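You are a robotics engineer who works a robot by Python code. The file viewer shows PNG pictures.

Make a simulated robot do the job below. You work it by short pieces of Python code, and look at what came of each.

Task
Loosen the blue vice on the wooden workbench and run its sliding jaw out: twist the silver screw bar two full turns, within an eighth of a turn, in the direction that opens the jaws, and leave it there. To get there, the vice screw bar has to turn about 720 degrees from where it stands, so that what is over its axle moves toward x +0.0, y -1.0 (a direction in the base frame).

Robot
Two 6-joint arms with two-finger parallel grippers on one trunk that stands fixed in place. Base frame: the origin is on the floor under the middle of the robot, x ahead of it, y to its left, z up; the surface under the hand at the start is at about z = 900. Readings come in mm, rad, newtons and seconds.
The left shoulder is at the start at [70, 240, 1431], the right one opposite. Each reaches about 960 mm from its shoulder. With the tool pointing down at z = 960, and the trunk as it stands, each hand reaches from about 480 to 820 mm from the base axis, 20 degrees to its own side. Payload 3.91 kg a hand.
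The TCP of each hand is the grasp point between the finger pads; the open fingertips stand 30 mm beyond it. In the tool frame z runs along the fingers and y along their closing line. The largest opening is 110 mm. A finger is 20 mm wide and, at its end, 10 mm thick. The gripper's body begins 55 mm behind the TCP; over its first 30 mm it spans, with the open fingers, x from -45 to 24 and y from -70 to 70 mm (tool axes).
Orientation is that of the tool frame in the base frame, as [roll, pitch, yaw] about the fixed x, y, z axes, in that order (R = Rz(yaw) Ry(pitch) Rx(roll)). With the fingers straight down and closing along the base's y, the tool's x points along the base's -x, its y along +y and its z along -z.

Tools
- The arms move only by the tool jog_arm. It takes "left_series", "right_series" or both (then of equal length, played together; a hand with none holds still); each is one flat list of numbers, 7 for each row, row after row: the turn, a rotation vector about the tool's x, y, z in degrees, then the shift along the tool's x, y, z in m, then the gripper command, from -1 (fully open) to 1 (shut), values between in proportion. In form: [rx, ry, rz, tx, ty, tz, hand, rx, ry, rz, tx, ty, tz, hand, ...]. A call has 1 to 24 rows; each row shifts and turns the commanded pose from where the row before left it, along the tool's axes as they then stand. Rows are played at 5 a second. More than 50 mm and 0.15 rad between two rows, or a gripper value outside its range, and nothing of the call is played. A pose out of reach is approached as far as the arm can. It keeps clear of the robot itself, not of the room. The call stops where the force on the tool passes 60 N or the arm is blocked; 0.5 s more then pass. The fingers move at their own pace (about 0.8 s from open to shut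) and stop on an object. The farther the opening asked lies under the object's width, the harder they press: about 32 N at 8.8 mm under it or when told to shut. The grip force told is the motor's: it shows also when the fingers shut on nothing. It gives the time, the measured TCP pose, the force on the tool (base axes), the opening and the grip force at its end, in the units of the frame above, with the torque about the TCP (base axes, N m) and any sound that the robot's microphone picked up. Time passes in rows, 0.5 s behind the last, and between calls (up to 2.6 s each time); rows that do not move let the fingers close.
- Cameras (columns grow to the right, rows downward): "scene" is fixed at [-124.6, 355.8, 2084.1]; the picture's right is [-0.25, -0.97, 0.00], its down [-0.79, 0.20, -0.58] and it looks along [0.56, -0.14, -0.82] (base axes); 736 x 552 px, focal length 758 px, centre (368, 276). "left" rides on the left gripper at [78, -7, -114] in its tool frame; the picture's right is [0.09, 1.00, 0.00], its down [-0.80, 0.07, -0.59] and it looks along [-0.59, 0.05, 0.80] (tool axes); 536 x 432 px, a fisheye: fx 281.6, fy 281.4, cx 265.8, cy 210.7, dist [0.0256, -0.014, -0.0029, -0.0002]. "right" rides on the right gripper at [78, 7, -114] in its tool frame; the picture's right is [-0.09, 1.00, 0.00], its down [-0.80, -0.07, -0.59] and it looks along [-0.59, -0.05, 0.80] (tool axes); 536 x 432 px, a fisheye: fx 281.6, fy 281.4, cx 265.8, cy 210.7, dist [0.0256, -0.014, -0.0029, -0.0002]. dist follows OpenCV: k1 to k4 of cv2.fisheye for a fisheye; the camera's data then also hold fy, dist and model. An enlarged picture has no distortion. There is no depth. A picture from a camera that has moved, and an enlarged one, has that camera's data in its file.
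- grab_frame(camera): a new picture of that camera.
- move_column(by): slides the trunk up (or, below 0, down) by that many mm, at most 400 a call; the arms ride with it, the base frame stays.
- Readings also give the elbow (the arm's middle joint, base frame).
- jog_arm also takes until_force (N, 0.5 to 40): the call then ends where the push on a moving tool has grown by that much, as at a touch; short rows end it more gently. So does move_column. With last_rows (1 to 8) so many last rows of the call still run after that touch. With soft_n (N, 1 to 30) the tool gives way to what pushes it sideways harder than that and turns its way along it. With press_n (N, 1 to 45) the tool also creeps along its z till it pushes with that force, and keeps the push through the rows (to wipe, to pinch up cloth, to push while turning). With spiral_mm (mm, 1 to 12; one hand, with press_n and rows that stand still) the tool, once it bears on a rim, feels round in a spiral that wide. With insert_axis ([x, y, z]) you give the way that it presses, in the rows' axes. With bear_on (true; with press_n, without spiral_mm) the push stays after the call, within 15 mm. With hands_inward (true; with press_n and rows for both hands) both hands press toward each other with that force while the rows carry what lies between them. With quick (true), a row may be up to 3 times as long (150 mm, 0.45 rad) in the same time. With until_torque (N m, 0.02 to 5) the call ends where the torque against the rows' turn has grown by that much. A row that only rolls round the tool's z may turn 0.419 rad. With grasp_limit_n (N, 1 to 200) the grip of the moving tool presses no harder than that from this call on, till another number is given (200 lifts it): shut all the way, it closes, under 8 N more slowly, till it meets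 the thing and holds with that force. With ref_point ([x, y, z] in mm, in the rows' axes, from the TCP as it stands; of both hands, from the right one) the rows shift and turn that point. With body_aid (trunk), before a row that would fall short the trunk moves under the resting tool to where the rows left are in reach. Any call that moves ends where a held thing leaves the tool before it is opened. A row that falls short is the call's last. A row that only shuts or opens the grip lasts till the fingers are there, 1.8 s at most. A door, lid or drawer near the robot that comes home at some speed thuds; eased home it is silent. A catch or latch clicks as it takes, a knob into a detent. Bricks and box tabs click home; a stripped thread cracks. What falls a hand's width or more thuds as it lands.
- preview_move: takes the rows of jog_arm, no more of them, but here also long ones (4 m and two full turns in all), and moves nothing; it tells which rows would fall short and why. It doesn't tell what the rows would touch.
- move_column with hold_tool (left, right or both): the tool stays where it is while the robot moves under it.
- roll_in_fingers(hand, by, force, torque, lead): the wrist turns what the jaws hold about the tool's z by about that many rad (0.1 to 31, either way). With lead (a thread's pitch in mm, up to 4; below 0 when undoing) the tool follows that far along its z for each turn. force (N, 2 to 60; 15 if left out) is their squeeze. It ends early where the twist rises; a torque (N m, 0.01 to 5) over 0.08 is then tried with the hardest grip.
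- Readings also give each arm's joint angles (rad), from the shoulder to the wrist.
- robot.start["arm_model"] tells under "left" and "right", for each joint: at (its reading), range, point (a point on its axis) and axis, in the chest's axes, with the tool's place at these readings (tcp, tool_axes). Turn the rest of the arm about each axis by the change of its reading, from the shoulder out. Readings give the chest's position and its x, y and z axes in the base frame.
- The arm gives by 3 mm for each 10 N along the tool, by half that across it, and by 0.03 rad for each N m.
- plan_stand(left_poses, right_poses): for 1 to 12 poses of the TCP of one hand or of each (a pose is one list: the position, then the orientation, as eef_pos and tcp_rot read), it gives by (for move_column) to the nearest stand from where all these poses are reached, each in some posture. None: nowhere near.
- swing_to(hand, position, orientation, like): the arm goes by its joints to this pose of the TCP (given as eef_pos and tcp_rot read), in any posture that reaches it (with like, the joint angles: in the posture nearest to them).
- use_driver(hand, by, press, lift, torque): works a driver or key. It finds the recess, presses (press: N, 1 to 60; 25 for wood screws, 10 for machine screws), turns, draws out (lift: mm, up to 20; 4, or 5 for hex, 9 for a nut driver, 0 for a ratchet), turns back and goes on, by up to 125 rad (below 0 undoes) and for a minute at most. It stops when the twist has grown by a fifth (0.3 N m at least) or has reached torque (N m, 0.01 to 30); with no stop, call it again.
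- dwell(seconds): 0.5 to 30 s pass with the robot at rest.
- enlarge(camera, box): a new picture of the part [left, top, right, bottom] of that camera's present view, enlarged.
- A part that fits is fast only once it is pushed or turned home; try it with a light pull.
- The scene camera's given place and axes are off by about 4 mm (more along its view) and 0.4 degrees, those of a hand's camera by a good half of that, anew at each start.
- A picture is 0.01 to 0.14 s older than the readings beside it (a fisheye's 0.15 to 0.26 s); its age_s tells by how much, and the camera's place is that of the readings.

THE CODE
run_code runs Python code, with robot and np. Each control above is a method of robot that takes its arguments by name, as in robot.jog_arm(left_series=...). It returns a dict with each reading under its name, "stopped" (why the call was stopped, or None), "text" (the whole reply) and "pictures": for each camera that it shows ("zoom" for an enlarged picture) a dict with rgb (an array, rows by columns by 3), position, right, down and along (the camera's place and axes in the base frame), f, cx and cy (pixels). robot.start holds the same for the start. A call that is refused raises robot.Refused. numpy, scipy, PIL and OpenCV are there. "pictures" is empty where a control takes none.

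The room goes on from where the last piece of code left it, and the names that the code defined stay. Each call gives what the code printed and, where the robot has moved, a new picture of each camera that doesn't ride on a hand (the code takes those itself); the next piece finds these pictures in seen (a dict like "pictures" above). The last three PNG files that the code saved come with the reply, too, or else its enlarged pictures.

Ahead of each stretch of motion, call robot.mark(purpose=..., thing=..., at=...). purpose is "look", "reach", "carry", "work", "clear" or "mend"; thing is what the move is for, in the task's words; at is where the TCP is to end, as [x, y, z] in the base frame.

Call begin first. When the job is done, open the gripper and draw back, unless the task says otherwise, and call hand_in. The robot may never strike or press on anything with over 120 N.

Request:
begin()

```text
The code runs in /workdir/runs/start0.
time: 0.0
left_eef_pos: [401.3, 506.8, 1109.2]
left_tcp_rot: [-3.139, -0.001, 3.141]
left_ft_force: [0.1, -0.9, -0.3]
left_moment: [-0.01, 0.03, 0.02]
left_width: 110.1
left_grip_force: 0.1
left_joint angles: [-0.279, 1.442, 0.0, 2.035, 1.33, -1.377, 0.468]
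left_elbow: [76.0, 643.9, 1373.8]
right_eef_pos: [725.9, -238.8, 1103.2]
right_tcp_rot: [-3.14, -0.002, 3.141]
right_ft_force: [0.4, 0.1, 1.0]
right_moment: [-0.01, -0.02, -0.01]
right_width: 110.0
right_grip_force: 0.1
right_joint angles: [0.822, 0.002, 0.0, 1.168, 0.002, -1.988, 0.0]
right_elbow: [383.4, -240.9, 1166.1]
trunk travel left (down, up): [-926.0, 14.0]
chest position: [4.5, 1.0, 1431.0]
chest axes: [[1.0, 0.0, -0.0029], [0.0, 1.0, -0.0015], [0.0029, 0.0015, 1.0]]
at 0 s; pictures: scene
```

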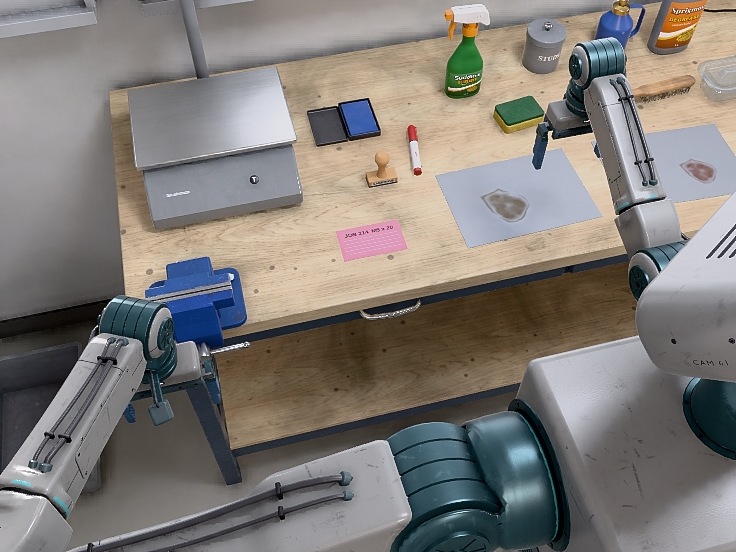

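```python
from PIL import Image
import json
print(robot.start.keys())
print(robot.start['arm_model'])
z=robot.enlarge(camera='scene',box=[120,240,280,400])
Image.fromarray(z['pictures']['zoom']['rgb']).save('z0.png')
zs=z['pictures']['zoom']
print({k:v for k,v in zs.items() if k!='rgb'},zs['rgb'].shape)
l=robot.grab_frame(camera='left')
L0=l['pictures']['left']
print({k:v for k,v in L0.items() if k!='rgb'})
Image.fromarray(L0['rgb']).resize((1072,864),Image.LANCZOS).save('l0.png')
```

```text
dict_keys(['stopped', 'text', 'time', 'left_eef_pos', 'left_tcp_rot', 'left_ft_force', 'left_moment', 'left_width', 'left_grip_force', 'left_joint angles', 'left_elbow', 'right_eef_pos', 'right_tcp_rot', 'right_ft_force', 'right_moment', 'right_width', 'right_grip_force', 'right_joint angles', 'right_elbow', 'trunk travel left (down, up)', 'chest position', 'chest axes', 'pictures', 'arm_model'])
{'left': {'at': [-0.2789, 1.44199, 0.0, 2.03436, 1.32977, -1.37759, 0.4681], 'range': [[-1.15192, 2.96706], [-0.40143, 2.56563], [0.0, 0.0], [0.03491, 2.51327], [-2.86234, 2.86234], [-2.00713, 2.00713], [-3.00197, 3.00197]], 'point': [[65.9, 163.7, 1.1], [65.9, 237.9, 1.2], [61.6, 359.9, -13.8], [70.8, 644.6, -54.3], [179.7, 611.3, -80.7], [394.2, 502.8, -127.0], [394.4, 502.9, -182.0]], 'axis': [[0.0, -1.0, -0.0015], [0.9622, 0.0004, -0.2725], [0.0, 0.0, 0.0], [-0.2702, -0.1271, -0.9544], [-0.8763, 0.4432, 0.1891], [-0.4519, -0.8921, -0.0034], [-0.0042, -0.0017, 1.0]], 'slides': [False, False, False, False, False, False, False], 'tcp': [395.0, 503.1, -317.0], 'tool_axes': [[-1.0, 0.0008, -0.0042], [0.0008, 1.0, 0.0017], [0.0042, 0.0017, -1.0]]}, 'right': {'at': [0.82188, 0.00122, 0.0, 1.16745, 0.00122, -1.98758, -0.00017], 'range': [[-1.15192, 2.96706], [-0.40143, 2.56563], [0.0, 0.0], [0.03491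, 2.51327], [-2.86234, 2.86234], [-2.00713, 2.00713], [-3.00197, 3.00197]], 'point': [[65.9, -167.9, 0.6], [65.9, -242.1, 0.5], [156.2, -242.1, -83.0], [380.6, -242.2, -263.0], [493.9, -242.3, -234.2], [717.2, -242.6, -134.0], [717.5, -242.5, -189.0]], 'axis': [[0.0, -1.0, -0.0015], [-0.6787, 0.0011, -0.7344], [0.0, 0.0, 0.0], [-0.0008, -1.0, -0.0007], [0.9125, -0.001, 0.4091], [-0.0003, -1.0, -0.0019], [0.0047, 0.0019, -1.0]], 'slides': [False, False, False, False, False, False, False], 'tcp': [718.1, -242.2, -324.0], 'tool_axes': [[-1.0, 0.0002, -0.0047], [0.0002, 1.0, 0.0019], [0.0047, 0.0019, -1.0]]}}
{'position': array([-124.6,  355.8, 2084.1]), 'right': array([-0.2479, -0.9688,  0.    ]), 'down': array([-0.7911,  0.2024, -0.5772]), 'along': array([ 0.5592, -0.1431, -0.8166]), 'f': 2616.1, 'cx': 947.6, 'cy': 124.2, 'age_s': 0.016} (552, 736, 3)
{'position': array([ 323.8,  498.9, 1223. ]), 'right': array([-0.087 ,  0.9962, -0.0016]), 'down': array([0.8009, 0.0709, 0.5946]), 'along': array([ 0.5925,  0.0505, -0.804 ]), 'f': 281.6, 'cx': 265.8, 'cy': 210.7, 'fy': 281.4, 'dist': array([ 0.0256, -0.014 , -0.0029, -0.0002]), 'model': 'fisheye', 'age_s': 0.197}
at 0 s; pictures: z0.png, l0.png
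```

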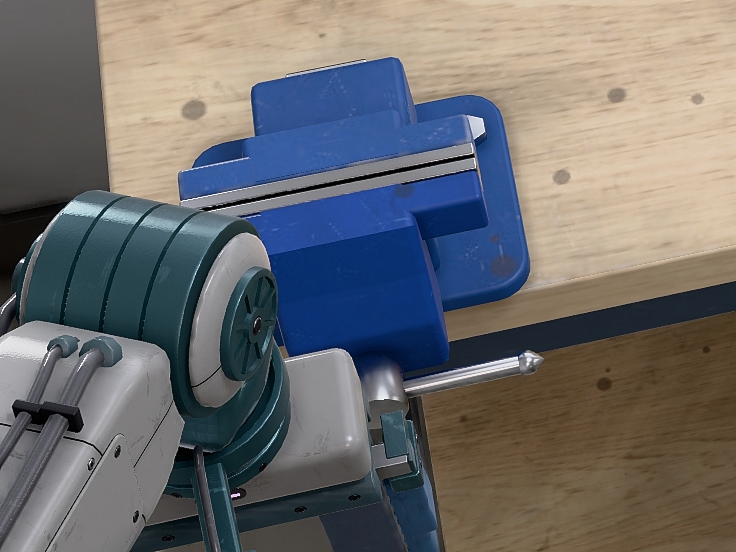

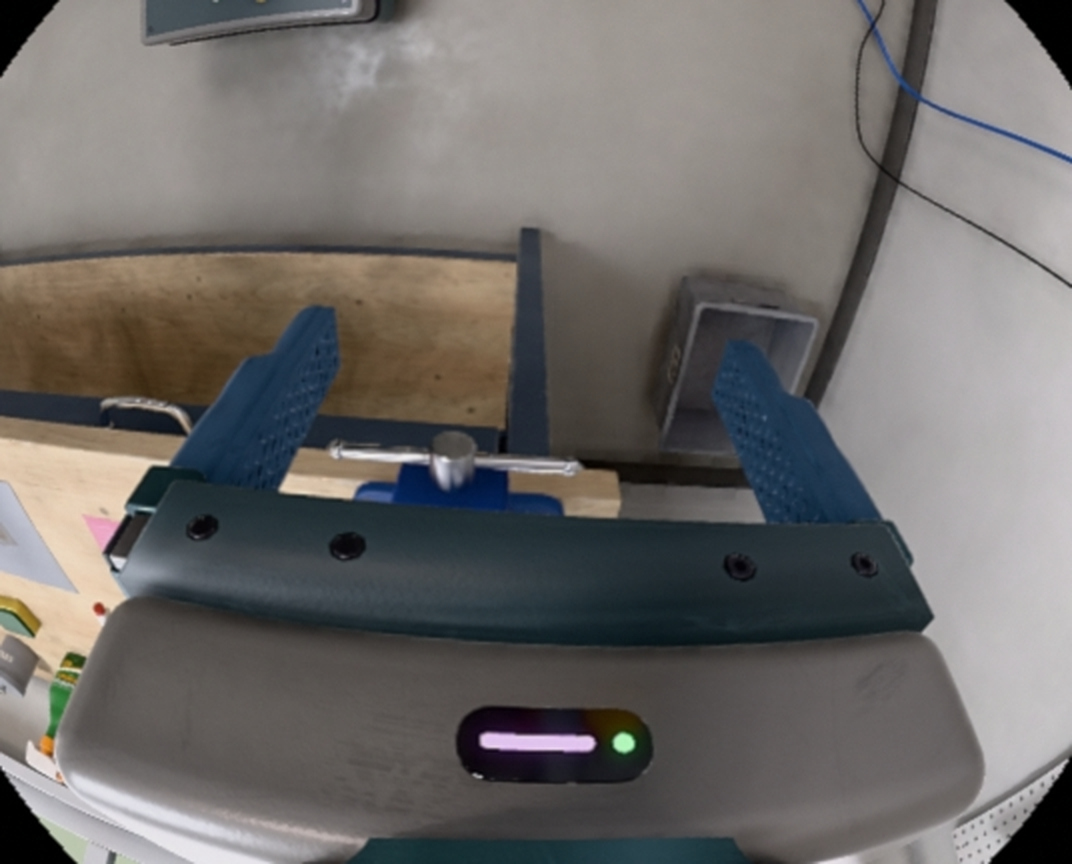

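```python
z=robot.enlarge(camera='left',box=[150,180,310,280])
zl=z['pictures']['zoom']
Image.fromarray(zl['rgb']).save('z1.png')
print({k:v for k,v in zl.items() if k!='rgb'},zl['rgb'].shape)
z=robot.enlarge(camera='scene',box=[180,315,270,375])
zs2=z['pictures']['zoom']
Image.fromarray(zs2['rgb']).save('z2.png')
print({k:v for k,v in zs2.items() if k!='rgb'},zs2['rgb'].shape)
r=robot.grab_frame(camera='right')
R0=r['pictures']['right']
Image.fromarray(R0['rgb']).resize((1072,864),Image.LANCZOS).save('r0.png')
```

```text
{'position': array([ 323.8,  498.9, 1223. ]), 'right': array([-0.087 ,  0.9962, -0.0016]), 'down': array([0.8009, 0.0709, 0.5946]), 'along': array([ 0.5925,  0.0505, -0.804 ]), 'f': 886.8, 'cx': 392.7, 'cy': 201.4, 'age_s': 0.197} (536, 536, 3)
{'position': array([-124.6,  355.8, 2084.1]), 'right': array([-0.2479, -0.9688,  0.    ]), 'down': array([-0.7911,  0.2024, -0.5772]), 'along': array([ 0.5592, -0.1431, -0.8166]), 'f': 6201.2, 'cx': 1537.4, 'cy': -288.3, 'age_s': 0.016} (552, 736, 3)
at 0 s; pictures: z1.png, z2.png, r0.png
```

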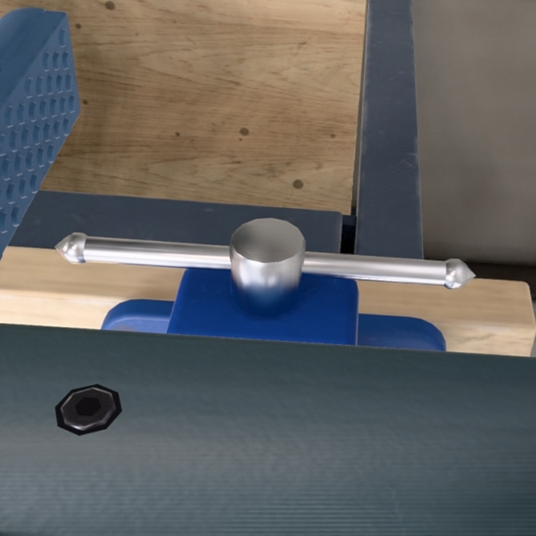

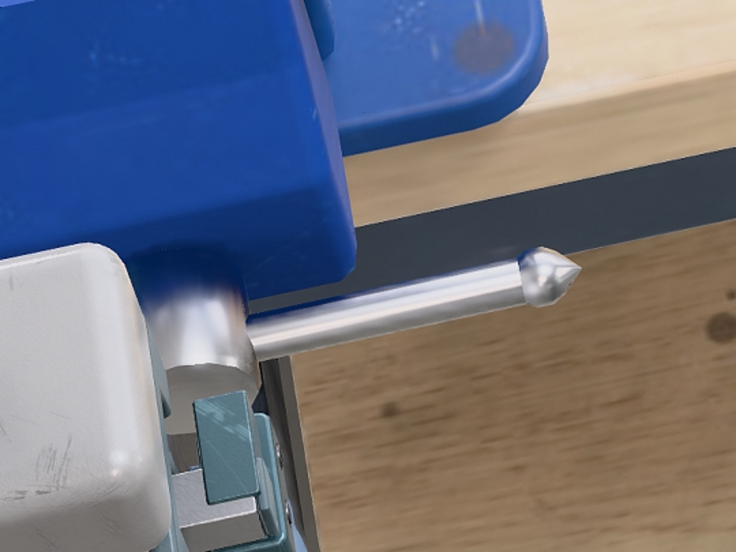

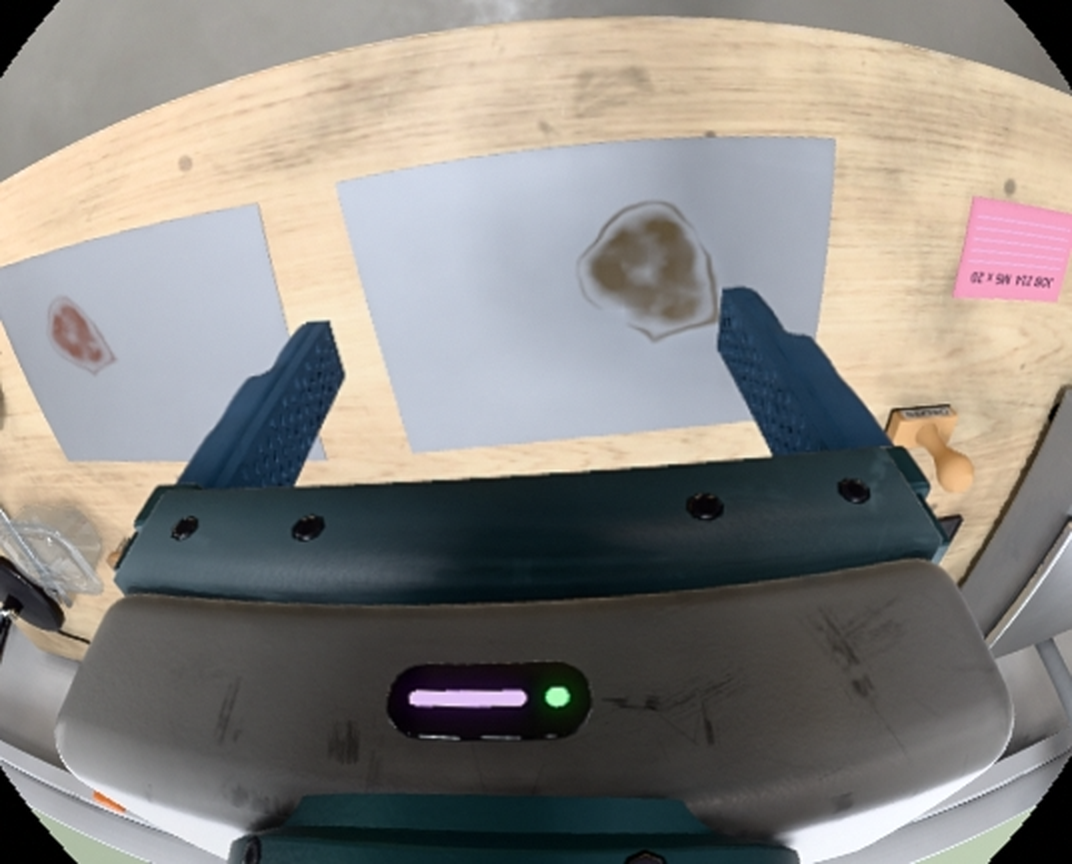

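```python
def ray(p,u,v):
    d=np.array(p['along'])+np.array(p['right'])*(u-p['cx'])/p['f']+np.array(p['down'])*(v-p['cy'])/p['f']
    return np.array(p['position'],float),d/np.linalg.norm(d)
def tri(*rs):
    A=np.zeros((3,3));b=np.zeros(3)
    for o,d in rs:
        M=np.eye(3)-np.outer(d,d);A+=M;b+=M@o
    x=np.linalg.solve(A,b)
    return x,[np.linalg.norm(np.cross(x-o,d)) for o,d in rs]
def onz(r,z): o,d=r; return o+d*(z-o[2])/d[2]
def onx(r,x): o,d=r; return o+d*(x-o[0])/d[0]
def proj(p,X):
    d=np.array(X)-p['position'];w=d@p['along']
    return p['cx']+p['f']*(d@p['right'])/w,p['cy']+p['f']*(d@p['down'])/w
np.set_printoptions(precision=3,suppress=True)
print('tip',tri(ray(zl,55,247),ray(zs2,581,268)))
print('ball',tri(ray(zl,75,248),ray(zs2,543,277)))
print('neck',tri(ray(zl,86,249),ray(zs2,521,282)))
print('hub top front',tri(ray(zl,267,262),ray(zs2,202,364)))
print('bar at hub',tri(ray(zl,231,257),ray(zs2,252,338)))
for z in (930,940,950,960):
    print(z,onz(ray(zl,55,247),z),onz(ray(zl,476,275),z),onz(ray(zl,268,240),z),onz(ray(zl,231,240),z),onz(ray(zl,305,243),z))
print('bench corner', onz(ray(zl,528,282),900), onz(ray(zl,532,312),900), onz(ray(zl,5,247),900), onz(ray(zs,736,250),900), onz(ray(zs,450,310),900), onz(ray(zs,107,190),900))
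```

```text
tip (array([557.629, 386.634, 954.986]), [np.float64(2.1948104788235656), np.float64(2.1948104788238165)])
ball (array([557.16 , 394.609, 955.387]), [np.float64(2.260717226708695), np.float64(2.260717226708603)])
neck (array([556.603, 399.189, 956.202]), [np.float64(2.2842476602599393), np.float64(2.284247660259939)])
hub top front (array([559.95 , 468.107, 949.694]), [np.float64(0.06526683573649952), np.float64(0.06526683573650052)])
bar at hub (array([560.662, 455.31 , 950.455]), [np.float64(2.6248971431192385), np.float64(2.6248971431192007)])
930 [576.611 375.6   930.   ] [576.428 557.112 930.   ] [564.709 466.32  930.   ] [566.097 450.66  930.   ] [564.965 482.024 930.   ]
940 [567.983 379.809 940.   ] [567.806 555.125 940.   ] [556.486 467.432 940.   ] [557.827 452.307 940.   ] [556.734 482.6   940.   ]
950 [559.354 384.017 950.   ] [559.184 553.138 950.   ] [548.264 468.544 950.   ] [549.558 453.953 950.   ] [548.503 483.176 950.   ]
960 [550.726 388.225 960.   ] [550.562 551.152 960.   ] [540.042 469.656 960.   ] [541.288 455.599 960.   ] [540.272 483.752 960.   ]
bench corner [604.527 588.857 900.   ] [624.072 594.384 900.   ] [604.579 339.482 900.   ] [634.377 278.66  900.   ] [635.029 432.495 900.   ] [757.233 602.679 900.   ]
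at 0 s; pictures: none, as the robot has not moved
```

```python
from scipy.spatial.transform import Rotation as Rot
from scipy.optimize import least_squares
am=robot.start['arm_model']['left']
CP=np.array(robot.start['chest position']);CA=np.array(robot.start['chest axes']).T
def fk(q,pts=False):
    R=np.eye(3);t=np.zeros(3);P=[]
    for i in range(7):
        a=np.array(am['axis'][i]);p=np.array(am['point'][i])
        P.append(CP+CA@(R@p+t))
        if np.linalg.norm(a)<.5: continue
        Ri=Rot.from_rotvec(a/np.linalg.norm(a)*(q[i]-am['at'][i])).as_matrix()
        t=t+R@(p-Ri@p);R=R@Ri
    pos=CP+CA@(R@np.array(am['tcp'])+t);Rt=CA@R@np.array(am['tool_axes']).T
    return (pos,Rt,P) if pts else (pos,Rt)
idx=[0,1,3,4,5,6]
def ik(p,R,q0):
    def f(x):
        q=np.zeros(7);q[idx]=x;pp,RR=fk(q)
        return np.r_[(pp-p)/200,Rot.from_matrix(RR@R.T).as_rotvec()]
    s=least_squares(f,np.array(q0)[idx]);q=np.zeros(7);q[idx]=s.x
    return q,np.linalg.norm(s.fun)
p0=np.array(robot.start['left_eef_pos']);R0m=Rot.from_euler('xyz',robot.start['left_tcp_rot']).as_matrix()
RH=np.array([[0,0,-1],[0,1,0],[1,0,0]],float).T
print(RH,np.linalg.det(RH))
p1=np.array([485,405,975.])
q=np.array(am['at'])
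rv=Rot.from_matrix(R0m.T@RH).as_rotvec()
for s in np.linspace(0,1,11):
    q,e=ik(p0+(p1-p0)*s,R0m@Rot.from_rotvec(rv*s).as_matrix(),q);print(round(s,1),q,round(e,4),fk(q,True)[2][3])
for a in np.radians(np.arange(0,361,30)):
    p=np.array([540,468-63*np.cos(a),945-63*np.sin(a)])
    q,e=ik(p,RH,q);print(round(np.degrees(a)),q,round(e,4),fk(q,True)[2][3])
```

```text
[[ 0.  0.  1.]
 [ 0.  1.  0.]
 [-1.  0.  0.]] 1.0
0.0 [-0.246  1.394  0.     2.017  1.309 -1.425  0.443] 0.0 [  72.265  642.511 1356.778]
0.1 [-0.444  1.571  0.     2.066  1.259 -1.058  0.578] 0.0129 [  88.471  648.913 1423.067]
0.2 [-0.523  1.571  0.     2.104  1.062 -0.892  0.72 ] 0.027 [  87.741  648.913 1421.675]
0.3 [-0.619  1.571  0.     2.133  0.778 -0.731  0.935] 0.0178 [  86.702  648.913 1420.058]
0.4 [-0.585  1.373  0.     2.142  0.548 -0.721  0.931] 0.0 [  42.486  640.892 1353.332]
0.5 [-0.546  1.161  0.     2.127  0.354 -0.683  0.872] 0.0 [   2.754  614.99  1281.681]
0.6 [-0.524  0.981  0.     2.089  0.16  -0.582  0.845] 0.0 [ -26.261  579.739 1224.297]
0.7 [-0.502  0.82   0.     2.028 -0.051 -0.436  0.867] 0.0 [ -46.54   538.802 1176.909]
0.8 [-0.473  0.679  0.     1.945 -0.383 -0.268  1.043] 0.0 [ -57.251  496.305 1138.465]
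0.9 [-0.435  0.557  0.     1.84  -1.354 -0.148  1.892] 0.0 [ -57.958  455.65  1107.531]
1.0 [-0.383  0.455  0.     1.715 -2.451 -0.261  2.894] 0.0 [ -48.8    419.054 1082.587]
0 [-0.219  0.381  0.     1.525 -2.824 -0.262  3.207] 0.0 [   7.216  391.481 1055.836]
30 [-0.189  0.365  0.     1.406 -2.944 -0.348  3.314] 0.0 [  18.233  385.319 1051.717]
60 [-0.156  0.382  0.     1.288 -3.003 -0.431  3.393] 0.0 [  31.211  391.888 1052.746]
90 [-0.131  0.423  0.     1.204 -3.027 -0.489  3.461] 0.0 [  41.528  407.319 1058.406]
120 [-0.126  0.479  0.     1.18  -3.022 -0.505  3.512] 0.0 [  44.636  427.845 1068.132]
150 [-0.146  0.541  0.     1.225 -2.978 -0.476  3.532] 0.0 [  39.135  450.091 1081.036]
180 [-0.185  0.6    0.     1.323 -2.88  -0.413  3.493] 0.0 [  27.982  470.352 1095.287]
210 [-0.226  0.64   0.     1.445 -2.722 -0.335  3.371] 0.0 [  16.08   483.832 1106.739]
240 [-0.255  0.643  0.     1.559 -2.525 -0.265  3.169] 0.0 [   6.882  484.899 1109.223]
270 [-0.264  0.598  0.     1.635 -2.375 -0.214  2.969] 0.0 [   1.269  469.868 1099.409]
300 [-0.257  0.518  0.     1.656 -2.4   -0.188  2.912] 0.0 [  -0.912  441.89  1082.052]
330 [-0.242  0.436  0.     1.616 -2.612 -0.202  3.045] 0.0 [   0.765  411.928 1065.97 ]
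360 [-0.219  0.381  0.     1.525 -2.824 -0.262  3.207] 0.0 [   7.216  391.481 1055.836]
at 0 s; pictures: none, as the robot has not moved
```

```python
p1=np.array([465,405,975.])
q1,e=ik(p1,RH,[-0.38,0.455,0,1.715,0.69,0.26,-0.25]);print(q1,e)
q0=np.array(am['at'])
for s in np.linspace(0,1,11):
    p,R,P=fk(q0+(q1-q0)*s,True);print(round(s,1),p,'tip',p+R[:,2]*30,'elbow',P[3])
q=q1
for a in np.radians(np.arange(-30,361,30)):
    p=np.array([535,468-63*np.cos(a),945-63*np.sin(a)])
    q,e=ik(p,RH,q);print(round(np.degrees(a)),q,round(e,4))
print(robot.plan_stand(left_poses=[[535,468-63*np.cos(a),945-63*np.sin(a),0,np.pi/2,0] for a in np.radians(np.arange(0,360,45))]+[[465,405,975,0,np.pi/2,0]])['text'])
```

```text
[-0.435  0.469  0.     1.744  0.728  0.29  -0.276] 2.971096772184184e-10
0.0 [ 398.581  503.625 1112.1  ] tip [ 398.62   503.63  1082.099] elbow [  75.143  645.519 1375.528]
0.1 [ 422.106  489.513 1082.65 ] tip [ 426.85   486.528 1053.178] elbow [  62.872  638.481 1337.9  ]
0.2 [ 443.63   476.417 1058.312] tip [ 453.016  471.054 1030.327] elbow [  49.694  627.663 1301.478]
0.3 [ 462.238  464.805 1038.475] tip [ 476.052  457.784 1012.786] elbow [  35.774  613.169 1266.622]
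0.4 [ 477.126  454.811 1022.453] tip [495.015 446.902 999.705] elbow [  21.292  595.134 1233.67 ]
0.5 [ 487.642  446.262 1009.569] tip [509.134 438.231 990.239] elbow [   6.447  573.729 1202.938]
0.6 [493.311 438.728 999.21 ] tip [517.838 431.289 983.618] elbow [  -8.554  549.157 1174.714]
0.7 [493.858 431.589 990.875] tip [520.783 425.369 979.196] elbow [ -23.489  521.651 1149.256]
0.8 [489.21  424.106 984.193] tip [517.853 419.619 976.48 ] elbow [ -38.133  491.47  1126.792]
0.9 [479.49  415.496 978.934] tip [509.155 413.127 975.14 ] elbow [ -52.254  458.9   1107.512]
1.0 [465. 405. 975.] tip [495. 405. 975.] elbow [ -65.623  424.249 1091.573]
-30 [-0.255  0.44   0.     1.626  0.551  0.206 -0.114] 0.0
0 [-0.232  0.385  0.     1.535  0.335  0.265  0.051] 0.0
30 [-0.201  0.368  0.     1.416  0.211  0.35   0.163] 0.0
60 [-0.168  0.385  0.     1.298  0.15   0.433  0.243] 0.0
90 [-0.144  0.426  0.     1.215  0.126  0.49   0.311] 0.0
120 [-0.139  0.482  0.     1.191  0.133  0.507  0.362] 0.0
150 [-0.16   0.545  0.     1.236  0.18   0.478  0.379] 0.0
180 [-0.199  0.605  0.     1.334  0.281  0.416  0.337] 0.0
210 [-0.241  0.646  0.     1.455  0.445  0.34   0.21 ] 0.0
240 [-0.27   0.65   0.     1.568  0.644  0.272  0.006] 0.0
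270 [-0.278  0.604  0.     1.645  0.791  0.221 -0.193] 0.0
300 [-0.271  0.523  0.     1.666  0.765  0.194 -0.248] 0.0
330 [-0.255  0.44   0.     1.626  0.551  0.206 -0.114] 0.0
360 [-0.232  0.385  0.     1.535  0.335  0.265  0.051] 0.0
by: -100.0
at 0 s; pictures: scene
```

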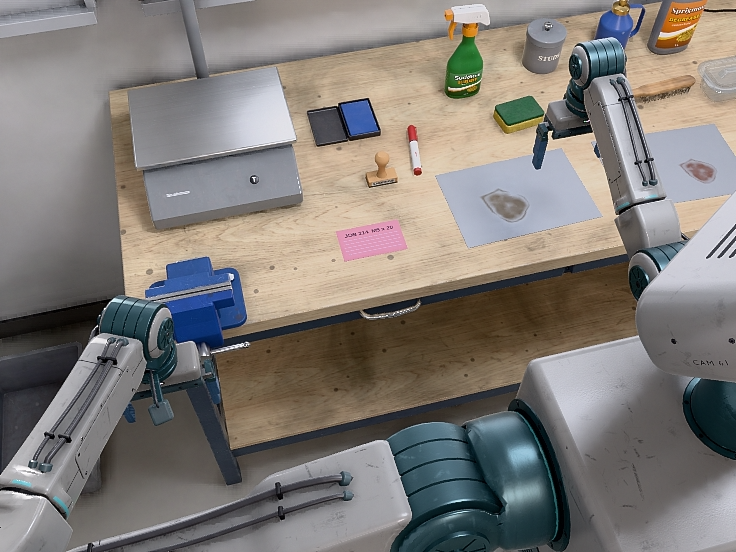

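```python
for a in np.arange(0,360,45):
    ar=np.radians(a)
    print(a,robot.plan_stand(left_poses=[[535,468-63*np.cos(ar),945-63*np.sin(ar),0,np.pi/2,0]])['text'])
print(robot.plan_stand(left_poses=[[465,405,975,0,np.pi/2,0]])['text'])
def rows_from(p,R,poses,g):
    out=[]
    for i,(pn,Rn) in enumerate(poses):
        out+=list(np.degrees(Rot.from_matrix(R.T@Rn).as_rotvec()))+list(R.T@(pn-p)/1000)+[g if np.isscalar(g) else g[i]]
        p,R=pn,Rn
    return [float(x) for x in out]
poses=[(p1,RH)]+[(np.array([535,468-63*np.cos(a),945-63*np.sin(a)]),RH) for a in np.radians(np.arange(-30,361,30))]
print(robot.preview_move(left_series=rows_from(p0,R0m,poses,1))['text'])
```

```text
0 by: 0.0
45 by: -100.0
90 by: -100.0
135 by: -100.0
180 by: -100.0
225 by: 0.0
270 by: 0.0
315 by: 0.0
by: 0.0
left hand would fall short: row 1, 2, 3, 4, 5, 6, 7, 8, 9, 10, 15 (row 1: the arm can't take that pose from this posture; short by 172.0 mm and 1.518 rad; another posture of the arm reaches the last pose; with body_aid the robot looks for a place from which the rows are in reach)
at 0 s; pictures: scene
```

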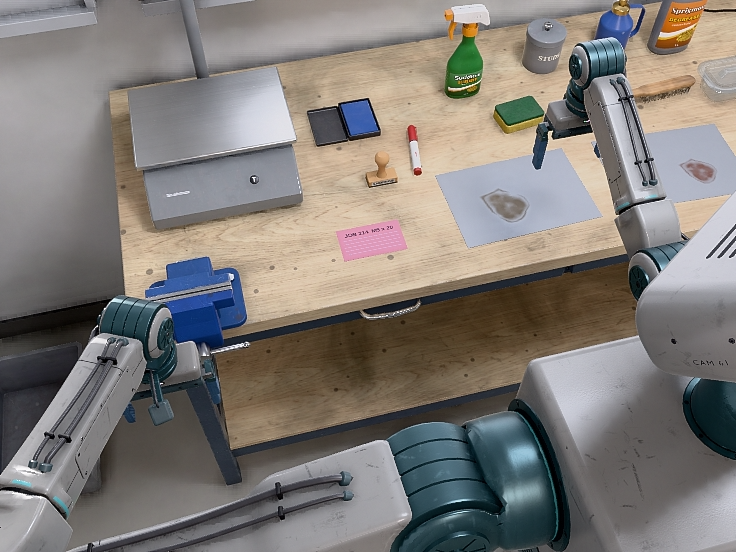

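```python
def Rt(down=0,yaw=0,roll=0):
    return Rot.from_euler('z',yaw,degrees=True).as_matrix()@Rot.from_euler('y',90+down,degrees=True).as_matrix()@Rot.from_euler('z',roll,degrees=True).as_matrix()
import warnings;warnings.filterwarnings('ignore')
def eul(R): return [float(x) for x in Rot.from_matrix(R).as_euler('xyz')]
def ps(p,R): return robot.plan_stand(left_poses=[[float(x) for x in p]+eul(R)])['text']
for p in ([535,468,1008],[535,468,945],[535,468,882]):
    for d in (-30,-15,0,10,20,40,60):
        q,e=ik(np.array(p,float),Rt(d),q1)
        print(p,d,ps(p,Rt(d)),q,round(e,3))
```

```text
[535, 468, 1008] -30 by: -100.0 [-0.119  0.446  0.     1.283  0.334  0.909  0.156] 0.0
[535, 468, 1008] -15 by: 0.0 [-0.218  0.519  0.     1.483  0.448  0.558  0.083] 0.0
[535, 468, 1008] 0 by: 0.0 [-0.278  0.604  0.     1.645  0.791  0.221 -0.193] 0.0
[535, 468, 1008] 10 by: 0.0 [-0.293  0.662  0.     1.73   2.302  0.098 -1.645] 0.0
[535, 468, 1008] 20 by: 0.0 [-0.285  0.715  0.     1.795  0.154 -0.276  0.566] 0.0
[535, 468, 1008] 40 by: 0.0 [-0.193  0.774  0.     1.856  0.529 -0.734  0.298] 0.0
[535, 468, 1008] 60 by: 0.0 [-0.017  0.736  0.     1.818  0.66  -1.22   0.176] 0.0
[535, 468, 945] -30 by: -100.0 [-0.025  0.38   0.     1.011  0.22   1.086  0.224] 0.0
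[535, 468, 945] -15 by: -100.0 [-0.146  0.438  0.     1.257  0.263  0.704  0.204] 0.0
[535, 468, 945] 0 by: 0.0 [-0.222  0.505  0.     1.449  0.331  0.333  0.18 ] 0.0
[535, 468, 945] 10 by: 0.0 [-0.246  0.551  0.     1.55   0.431  0.089  0.121] 0.0
[535, 468, 945] 20 by: 0.0 [-0.247  0.595  0.     1.629  0.382 -0.154  0.214] 0.0
[535, 468, 945] 40 by: 0.0 [-0.18   0.65   0.     1.713  0.528 -0.637  0.145] 0.0
[535, 468, 945] 60 by: 0.0 [-0.032  0.636  0.     1.694  0.597 -1.116  0.081] 0.0
[535, 468, 882] -30 by: -200.0 [0.138 0.325 0.    0.605 0.124 1.334 0.274] 0.0
[535, 468, 882] -15 by: -100.0 [-0.042  0.372  0.     0.971  0.141  0.889  0.268] 0.0
[535, 468, 882] 0 by: -100.0 [-0.144  0.426  0.     1.215  0.126  0.49   0.311] 0.0
[535, 468, 882] 10 by: -100.0 [-0.18   0.463  0.     1.338  0.011  0.238  0.453] 0.0
[535, 468, 882] 20 by: 0.0 [-0.193  0.499  0.     1.434  1.575 -0.074 -1.081] 0.0
[535, 468, 882] 40 by: 0.0 [-0.15   0.548  0.     1.544  0.572 -0.526 -0.028] 0.0
[535, 468, 882] 60 by: 0.0 [-0.026  0.548  0.     1.543  0.557 -0.998 -0.017] 0.0
at 0 s; pictures: scene
```

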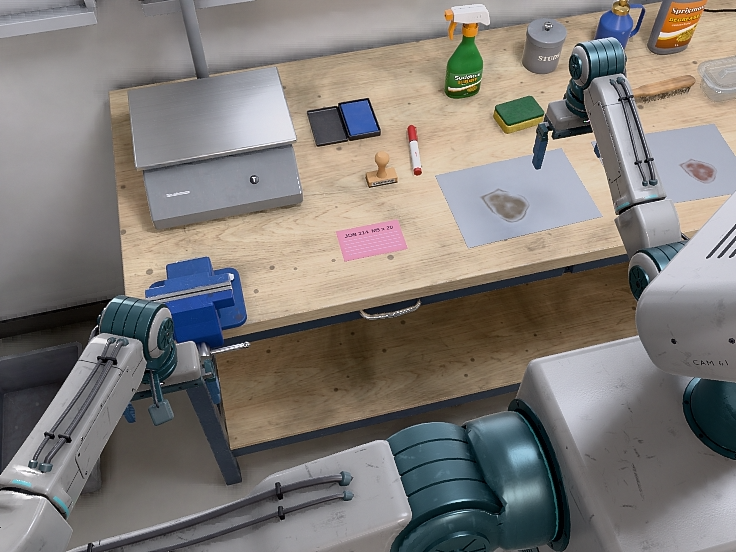

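```python
w=np.array([345,468,882.])
for d in (90,60,45,30,20,10,0):
    R=Rt(d);p=w+R[:,2]*190
    print(d,ps(p,R),'|',robot.preview_move(left_series=rows_from(p0,R0m,[(p,R)],1))['text'][:200])
for ro in (-90,-45,45,90,180):
    print('roll',ro,ps([535,468,882],Rt(0,0,ro)))
for ya in (-20,-10,10,20):
    print('yaw',ya,ps([535,468,882],Rt(0,ya,0)),ik(np.array([535,468,882.]),Rt(0,ya,0),q1))
```

```text
90 by: -100.0 | every row is in reach
60 by: -100.0 | every row is in reach
45 by: -100.0 | every row is in reach
30 by: -100.0 | every row is in reach
20 by: -100.0 | left hand would fall short: row 1 (row 1: the arm can't take that pose from this posture; short by 21.0 mm and 0.087 rad; another posture of the arm reaches the last pose; with body_aid the robot look
10 by: -100.0 | left hand would fall short: row 1 (row 1: the arm can't take that pose from this posture; short by 45.0 mm and 0.209 rad; another posture of the arm reaches the last pose; with body_aid the robot look
0 by: -100.0 | every row is in reach
roll -90 by: -100.0
roll -45 by: -100.0
roll 45 by: -100.0
roll 90 by: -100.0
roll 180 by: -100.0
yaw -20 by: -100.0 (array([-0.069,  0.508,  0.   ,  1.055, -0.387,  0.787,  0.807]), np.float64(1.4663008696354304e-11))
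yaw -10 by: -100.0 (array([-0.117,  0.472,  0.   ,  1.146, -0.178,  0.615,  0.617]), np.float64(1.3540586145148068e-12))
yaw 10 by: -100.0 (array([-0.151,  0.373,  0.   ,  1.261,  0.53 ,  0.44 , -0.11 ]), np.float64(1.3256289700675913e-09))
yaw 20 by: -100.0 (array([-0.14 ,  0.315,  0.   ,  1.285,  0.918,  0.479, -0.524]), np.float64(3.621895509981979e-15))
at 0 s; pictures: scene
```

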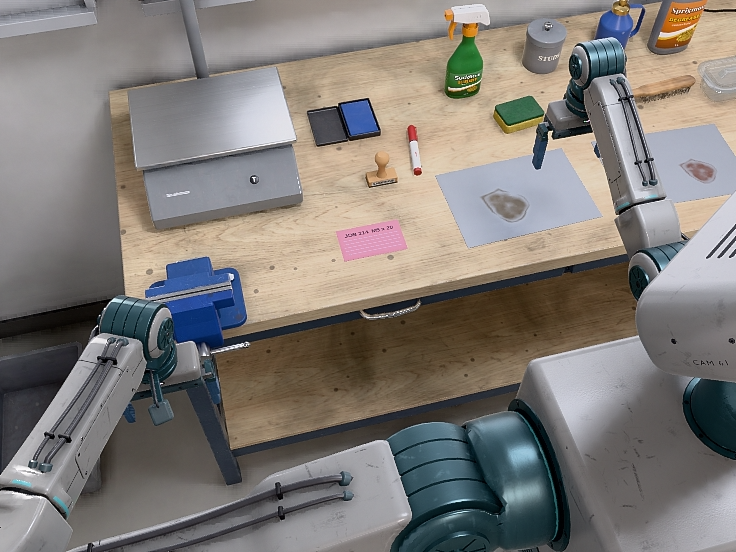

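```python
robot.mark(purpose='reach',thing='silver screw bar of the vice',at=[465,405,975])
r=robot.swing_to(hand='left',position=[465,405,975],orientation=[0,np.pi/2,0],like=[float(x) for x in q1])
print(r['text'])
l=robot.grab_frame(camera='left');L1=l['pictures']['left']
Image.fromarray(L1['rgb']).resize((1072,864),Image.LANCZOS).save('l1.png')
print({k:v for k,v in L1.items() if k!='rgb'})
zs3=robot.enlarge(camera='scene',box=[140,290,280,395])['pictures']['zoom']
Image.fromarray(zs3['rgb']).save('z3.png')
```

```text
time: 3.0
left_eef_pos: [466.0, 406.6, 973.7]
left_tcp_rot: [2.024, 1.569, 2.023]
left_ft_force: [-0.2, -0.3, 0.3]
left_moment: [-0.02, -0.01, 0.02]
left_width: 110.1
left_grip_force: 0.1
left_joint angles: [-0.436, 0.466, 0.0, 1.747, 0.731, 0.291, -0.286]
left_elbow: [-67.4, 423.2, 1089.9]
right_eef_pos: [726.1, -238.6, 1102.9]
right_tcp_rot: [-3.14, -0.002, 3.141]
right_ft_force: [-0.5, 0.8, 0.4]
right_moment: [0.0, 0.03, 0.02]
right_width: 110.0
right_grip_force: 0.1
right_joint angles: [0.824, -0.002, 0.0, 1.162, -0.002, -1.986, 0.0]
right_elbow: [383.5, -239.0, 1167.1]
trunk travel left (down, up): [-926.0, 14.0]
chest position: [4.5, 1.4, 1430.3]
chest axes: [[1.0, 0.0, -0.0025], [0.0, 1.0, -0.0009], [0.0025, 0.0009, 1.0]]
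{'position': array([351.6, 398.1, 894.6]), 'right': array([-0.001,  0.996, -0.086]), 'down': array([-0.595,  0.068,  0.801]), 'along': array([0.804, 0.052, 0.592]), 'f': 281.6, 'cx': 265.8, 'cy': 210.7, 'fy': 281.4, 'dist': array([ 0.026, -0.014, -0.003, -0.   ]), 'model': 'fisheye', 'age_s': 0.207}
at 3 s; pictures: scene, l1.png, z3.png
```

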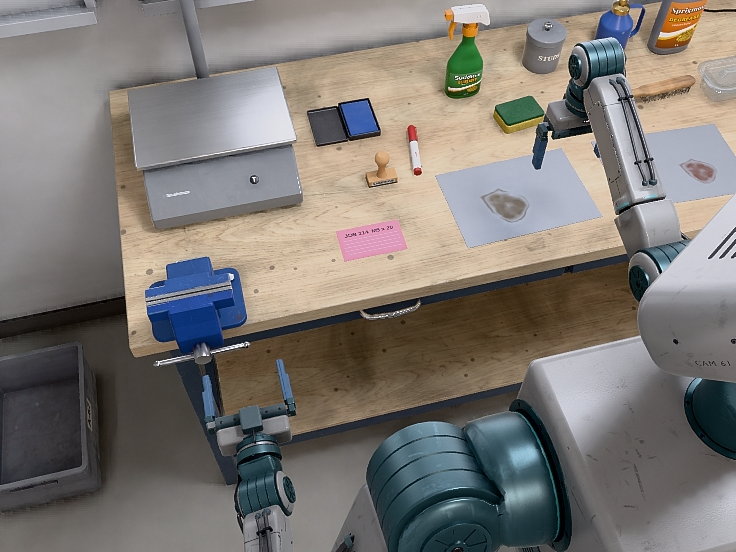

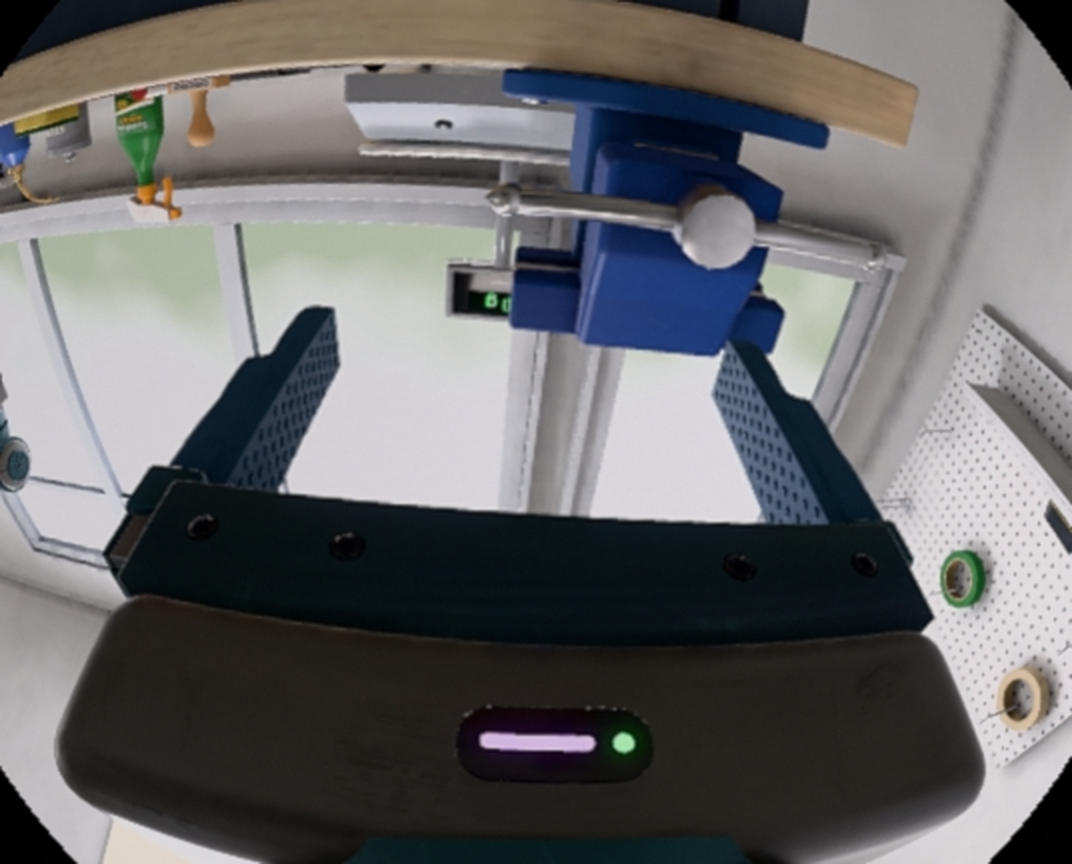

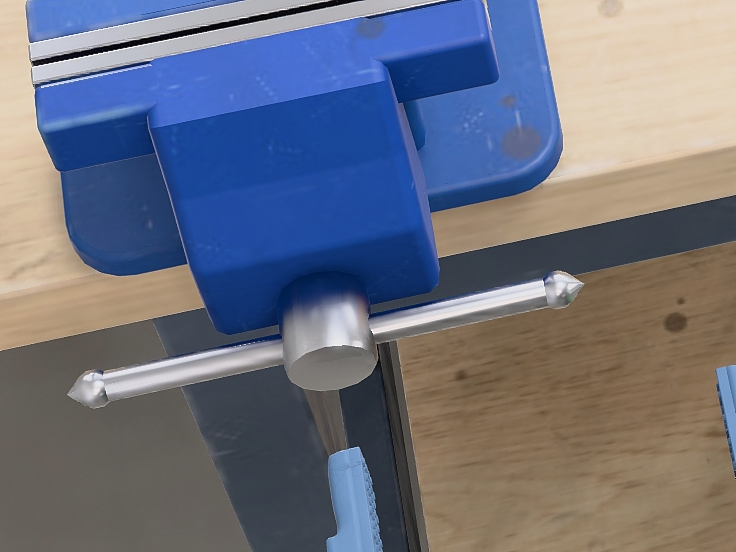

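```python
zl2=robot.enlarge(camera='left',box=[235,40,455,190])['pictures']['zoom']
Image.fromarray(zl2['rgb']).resize((zl2['rgb'].shape[1]*2,zl2['rgb'].shape[0]*2),Image.LANCZOS).save('z4.png')
print({k:v for k,v in zl2.items() if k!='rgb'},zl2['rgb'].shape)
zl3=robot.enlarge(camera='left',box=[280,55,400,175])['pictures']['zoom']
Image.fromarray(zl3['rgb']).resize((zl3['rgb'].shape[1]*2,zl3['rgb'].shape[0]*2),Image.LANCZOS).save('z5.png')
zs4=robot.enlarge(camera='scene',box=[170,325,310,430])['pictures']['zoom']
Image.fromarray(zs4['rgb']).save('z6.png')
```

```text
{'position': array([351.6, 398.1, 894.6]), 'right': array([-0.001,  0.996, -0.086]), 'down': array([-0.595,  0.068,  0.801]), 'along': array([0.804, 0.052, 0.592]), 'f': 509.3, 'cx': 63.2, 'cy': 500.0, 'age_s': 0.207} (536, 536, 3)
at 3 s; pictures: z4.png, z5.png, z6.png
```

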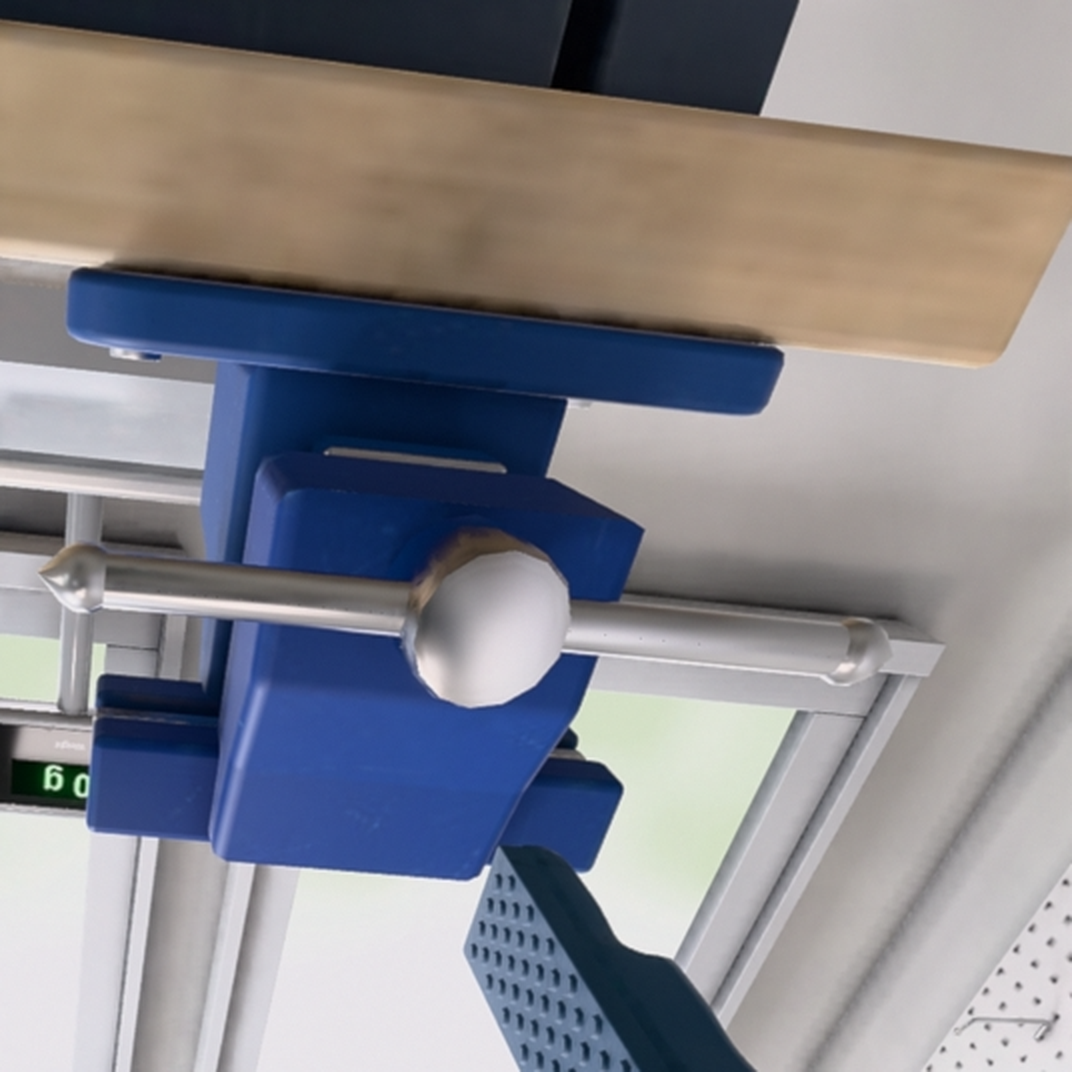

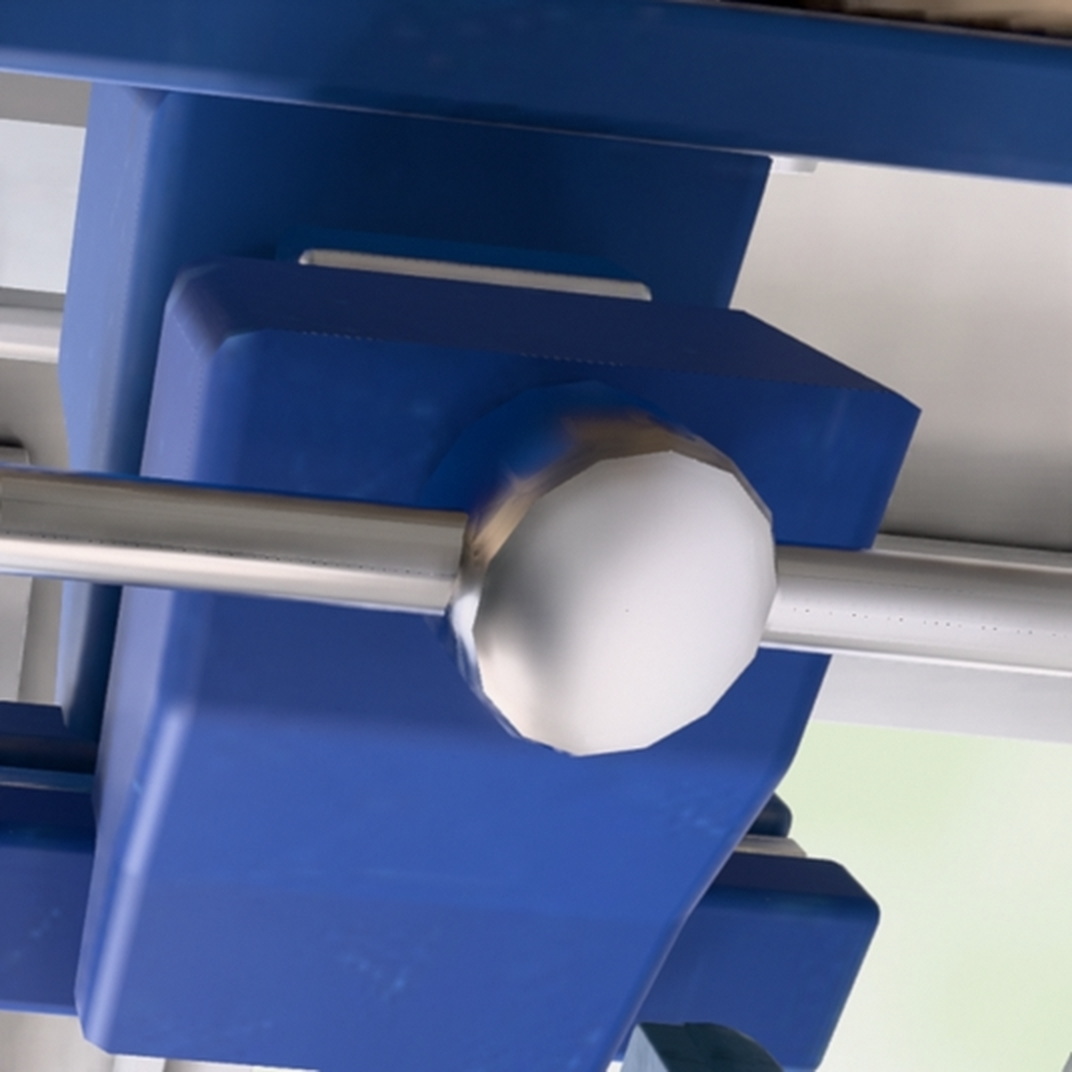

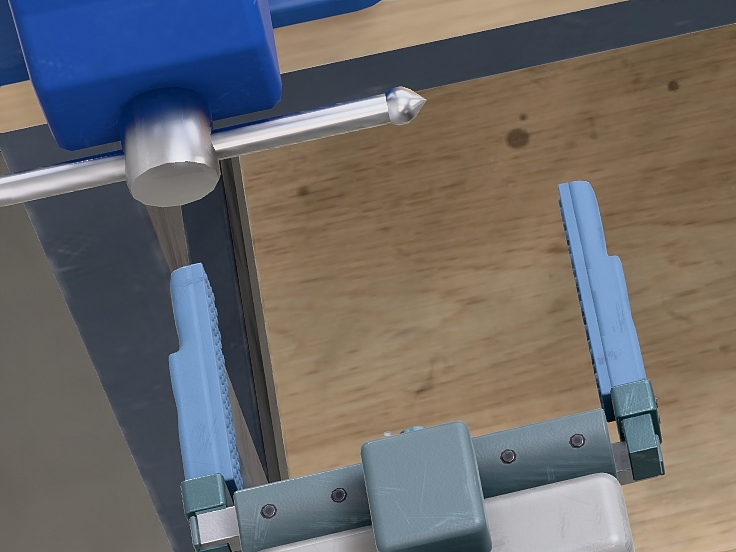

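```python
h=lambda p,u,v: ray(p,u/2,v/2)
print('tip R',tri(ray(zl,55,247),h(zl2,39,573)), tri(ray(zs3,584,285),h(zl2,39,573)))
bR=tri(ray(zl,75,248),h(zl2,80,578));bL=tri(ray(zl,456,273.5),h(zl2,853,651))
print('ball R',bR, tri(ray(zs3,560,289.5),h(zl2,80,578)))
print('ball L',bL, tri(ray(zs3,92,389),h(zl2,853,651)))
print('mid',(bR[0]+bL[0])/2,'dir',bL[0]-bR[0])
print('hub face',tri(ray(zl,268,240),h(zl2,492,628)),tri(ray(zs3,333,368),h(zl2,492,628)))
print('jaw bottom front corner L',tri(ray(zl,357,279),h(zl2,644,529)),tri(ray(zs3,219,336),h(zl2,644,529)))
print('jaw bottom front corner R',tri(ray(zl,186,268),h(zl2,275,490)),tri(ray(zs3,438,290),h(zl2,275,490)))
print('bench corner',tri(ray(zl,533,315),h(zl2,997,368)))
def pose(r): return np.array(r['left_eef_pos']),Rot.from_euler('xyz',r['left_tcp_rot']).as_matrix()
p,R=pose(r)
for sx in(-10,10):
  for sy in (-55,55):
    X=p+R@np.array([sx,sy,30]);print(X,np.array(proj(zs4,X)),2*np.array(proj(zl2,X)))
print('finger tip',tri(ray(zs4,202,263),h(zl2,465,948)))
```

```text
tip R (array([561.347, 384.41 , 947.502]), [np.float64(1.3499313452627428), np.float64(1.3499313452627775)]) (array([563.854, 386.683, 947.746]), [np.float64(1.1299121985400222), np.float64(1.129912198540063)])
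ball R (array([560.977, 392.438, 947.655]), [np.float64(1.3727033980993304), np.float64(1.3727033980993344)]) (array([564.007, 394.693, 948.022]), [np.float64(1.0089828127407088), np.float64(1.008982812740725)])
ball L (array([558.94 , 547.217, 947.859]), [np.float64(2.58940466371997), np.float64(2.5894046637200185)]) (array([562.75 , 549.796, 948.525]), [np.float64(2.688934998330366), np.float64(2.6889349983302777)])
mid [559.958 469.828 947.757] dir [ -2.038 154.778   0.205]
hub face (array([549.396, 470.343, 947.216]), [np.float64(2.2255815148892912), np.float64(2.2255815148892792)]) (array([553.027, 472.671, 947.638]), [np.float64(1.2126519154897675), np.float64(1.2126519154897148)])
jaw bottom front corner L (array([579.531, 507.14 , 932.765]), [np.float64(2.115757617519942), np.float64(2.1157576175201838)]) (array([582.829, 509.294, 932.884]), [np.float64(1.5336280636693551), np.float64(1.5336280636693063)])
jaw bottom front corner R (array([581.667, 431.718, 931.983]), [np.float64(0.43780945485395045), np.float64(0.43780945485390577)]) (array([583.741, 434.029, 932.199]), [np.float64(1.5667124344527792), np.float64(1.5667124344526377)])
bench corner (array([624.418, 596.412, 900.17 ]), [np.float64(1.7683348006219899), np.float64(1.7683348006220392)])
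[495.953 351.554 983.588] [561.99  201.208] [-205.139  891.713]
[496.063 461.554 983.765] [210.484 278.625] [454.154 940.232]
[495.937 351.586 963.588] [568.093 231.786] [-219.073  777.834]
[496.047 461.586 963.765] [221.265 308.578] [489.449 834.122]
finger tip (array([499.651, 464.139, 987.242]), [np.float64(1.2072683632988255), np.float64(1.207268363298836)])
at 3 s; pictures: none, as the robot has not moved
```

```python
yc,zc,rad=469.5,946.8,59.
def cp(a,x): 
    a=np.radians(a);return np.array([x,yc-rad*np.cos(a),zc-rad*np.sin(a)])
p,R=pose(r)
tgt=cp(-25,542)
ss=[(1-np.cos(np.pi*i/10))/2 for i in range(1,11)]
app=[(p+(tgt-p)*s,RH) for s in ss]
pv=robot.preview_move(left_series=rows_from(p,R,[(tgt,RH)]+[(cp(a,542-max(a,0)/90),RH) for a in np.linspace(5,705,23)],1))['text']
print(pv)
if 'every row is in reach' in pv:
    robot.mark(purpose='reach',thing='silver screw bar of the vice',at=[float(x) for x in tgt])
    r=robot.jog_arm(left_series=rows_from(p,R,app,1))
    print(r['stopped'],r['text'][:420])
    zs5=robot.enlarge(camera='scene',box=[140,280,280,385])['pictures']['zoom']
    Image.fromarray(zs5['rgb']).save('z7.png')
    L=robot.grab_frame(camera='left')['pictures']['left']
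    Image.fromarray(L['rgb']).resize((1072,864),Image.LANCZOS).save('l2.png')
```

```text
every row is in reach
None time: 6.3
left_eef_pos: [540.0, 415.1, 973.3]
left_tcp_rot: [-2.937, 1.567, -2.935]
left_ft_force: [-0.2, -0.6, -0.1]
left_moment: [0.03, -0.02, 0.02]
left_width: 0.0
left_grip_force: 24.9
left_joint angles: [-0.248, 0.436, 0.0, 1.621, 0.546, 0.202, -0.113]
left_elbow: [-0.4, 414.2, 1067.6]
right_eef_pos: [725.9, -238.8, 1103.0]
right_tcp_rot: [-3.14, -0.002, 3.141]
right_ft_force: [0.6, -0.2, 0.2]
right_moment: [-0.
at 6 s; pictures: scene, z7.png, l2.png
```

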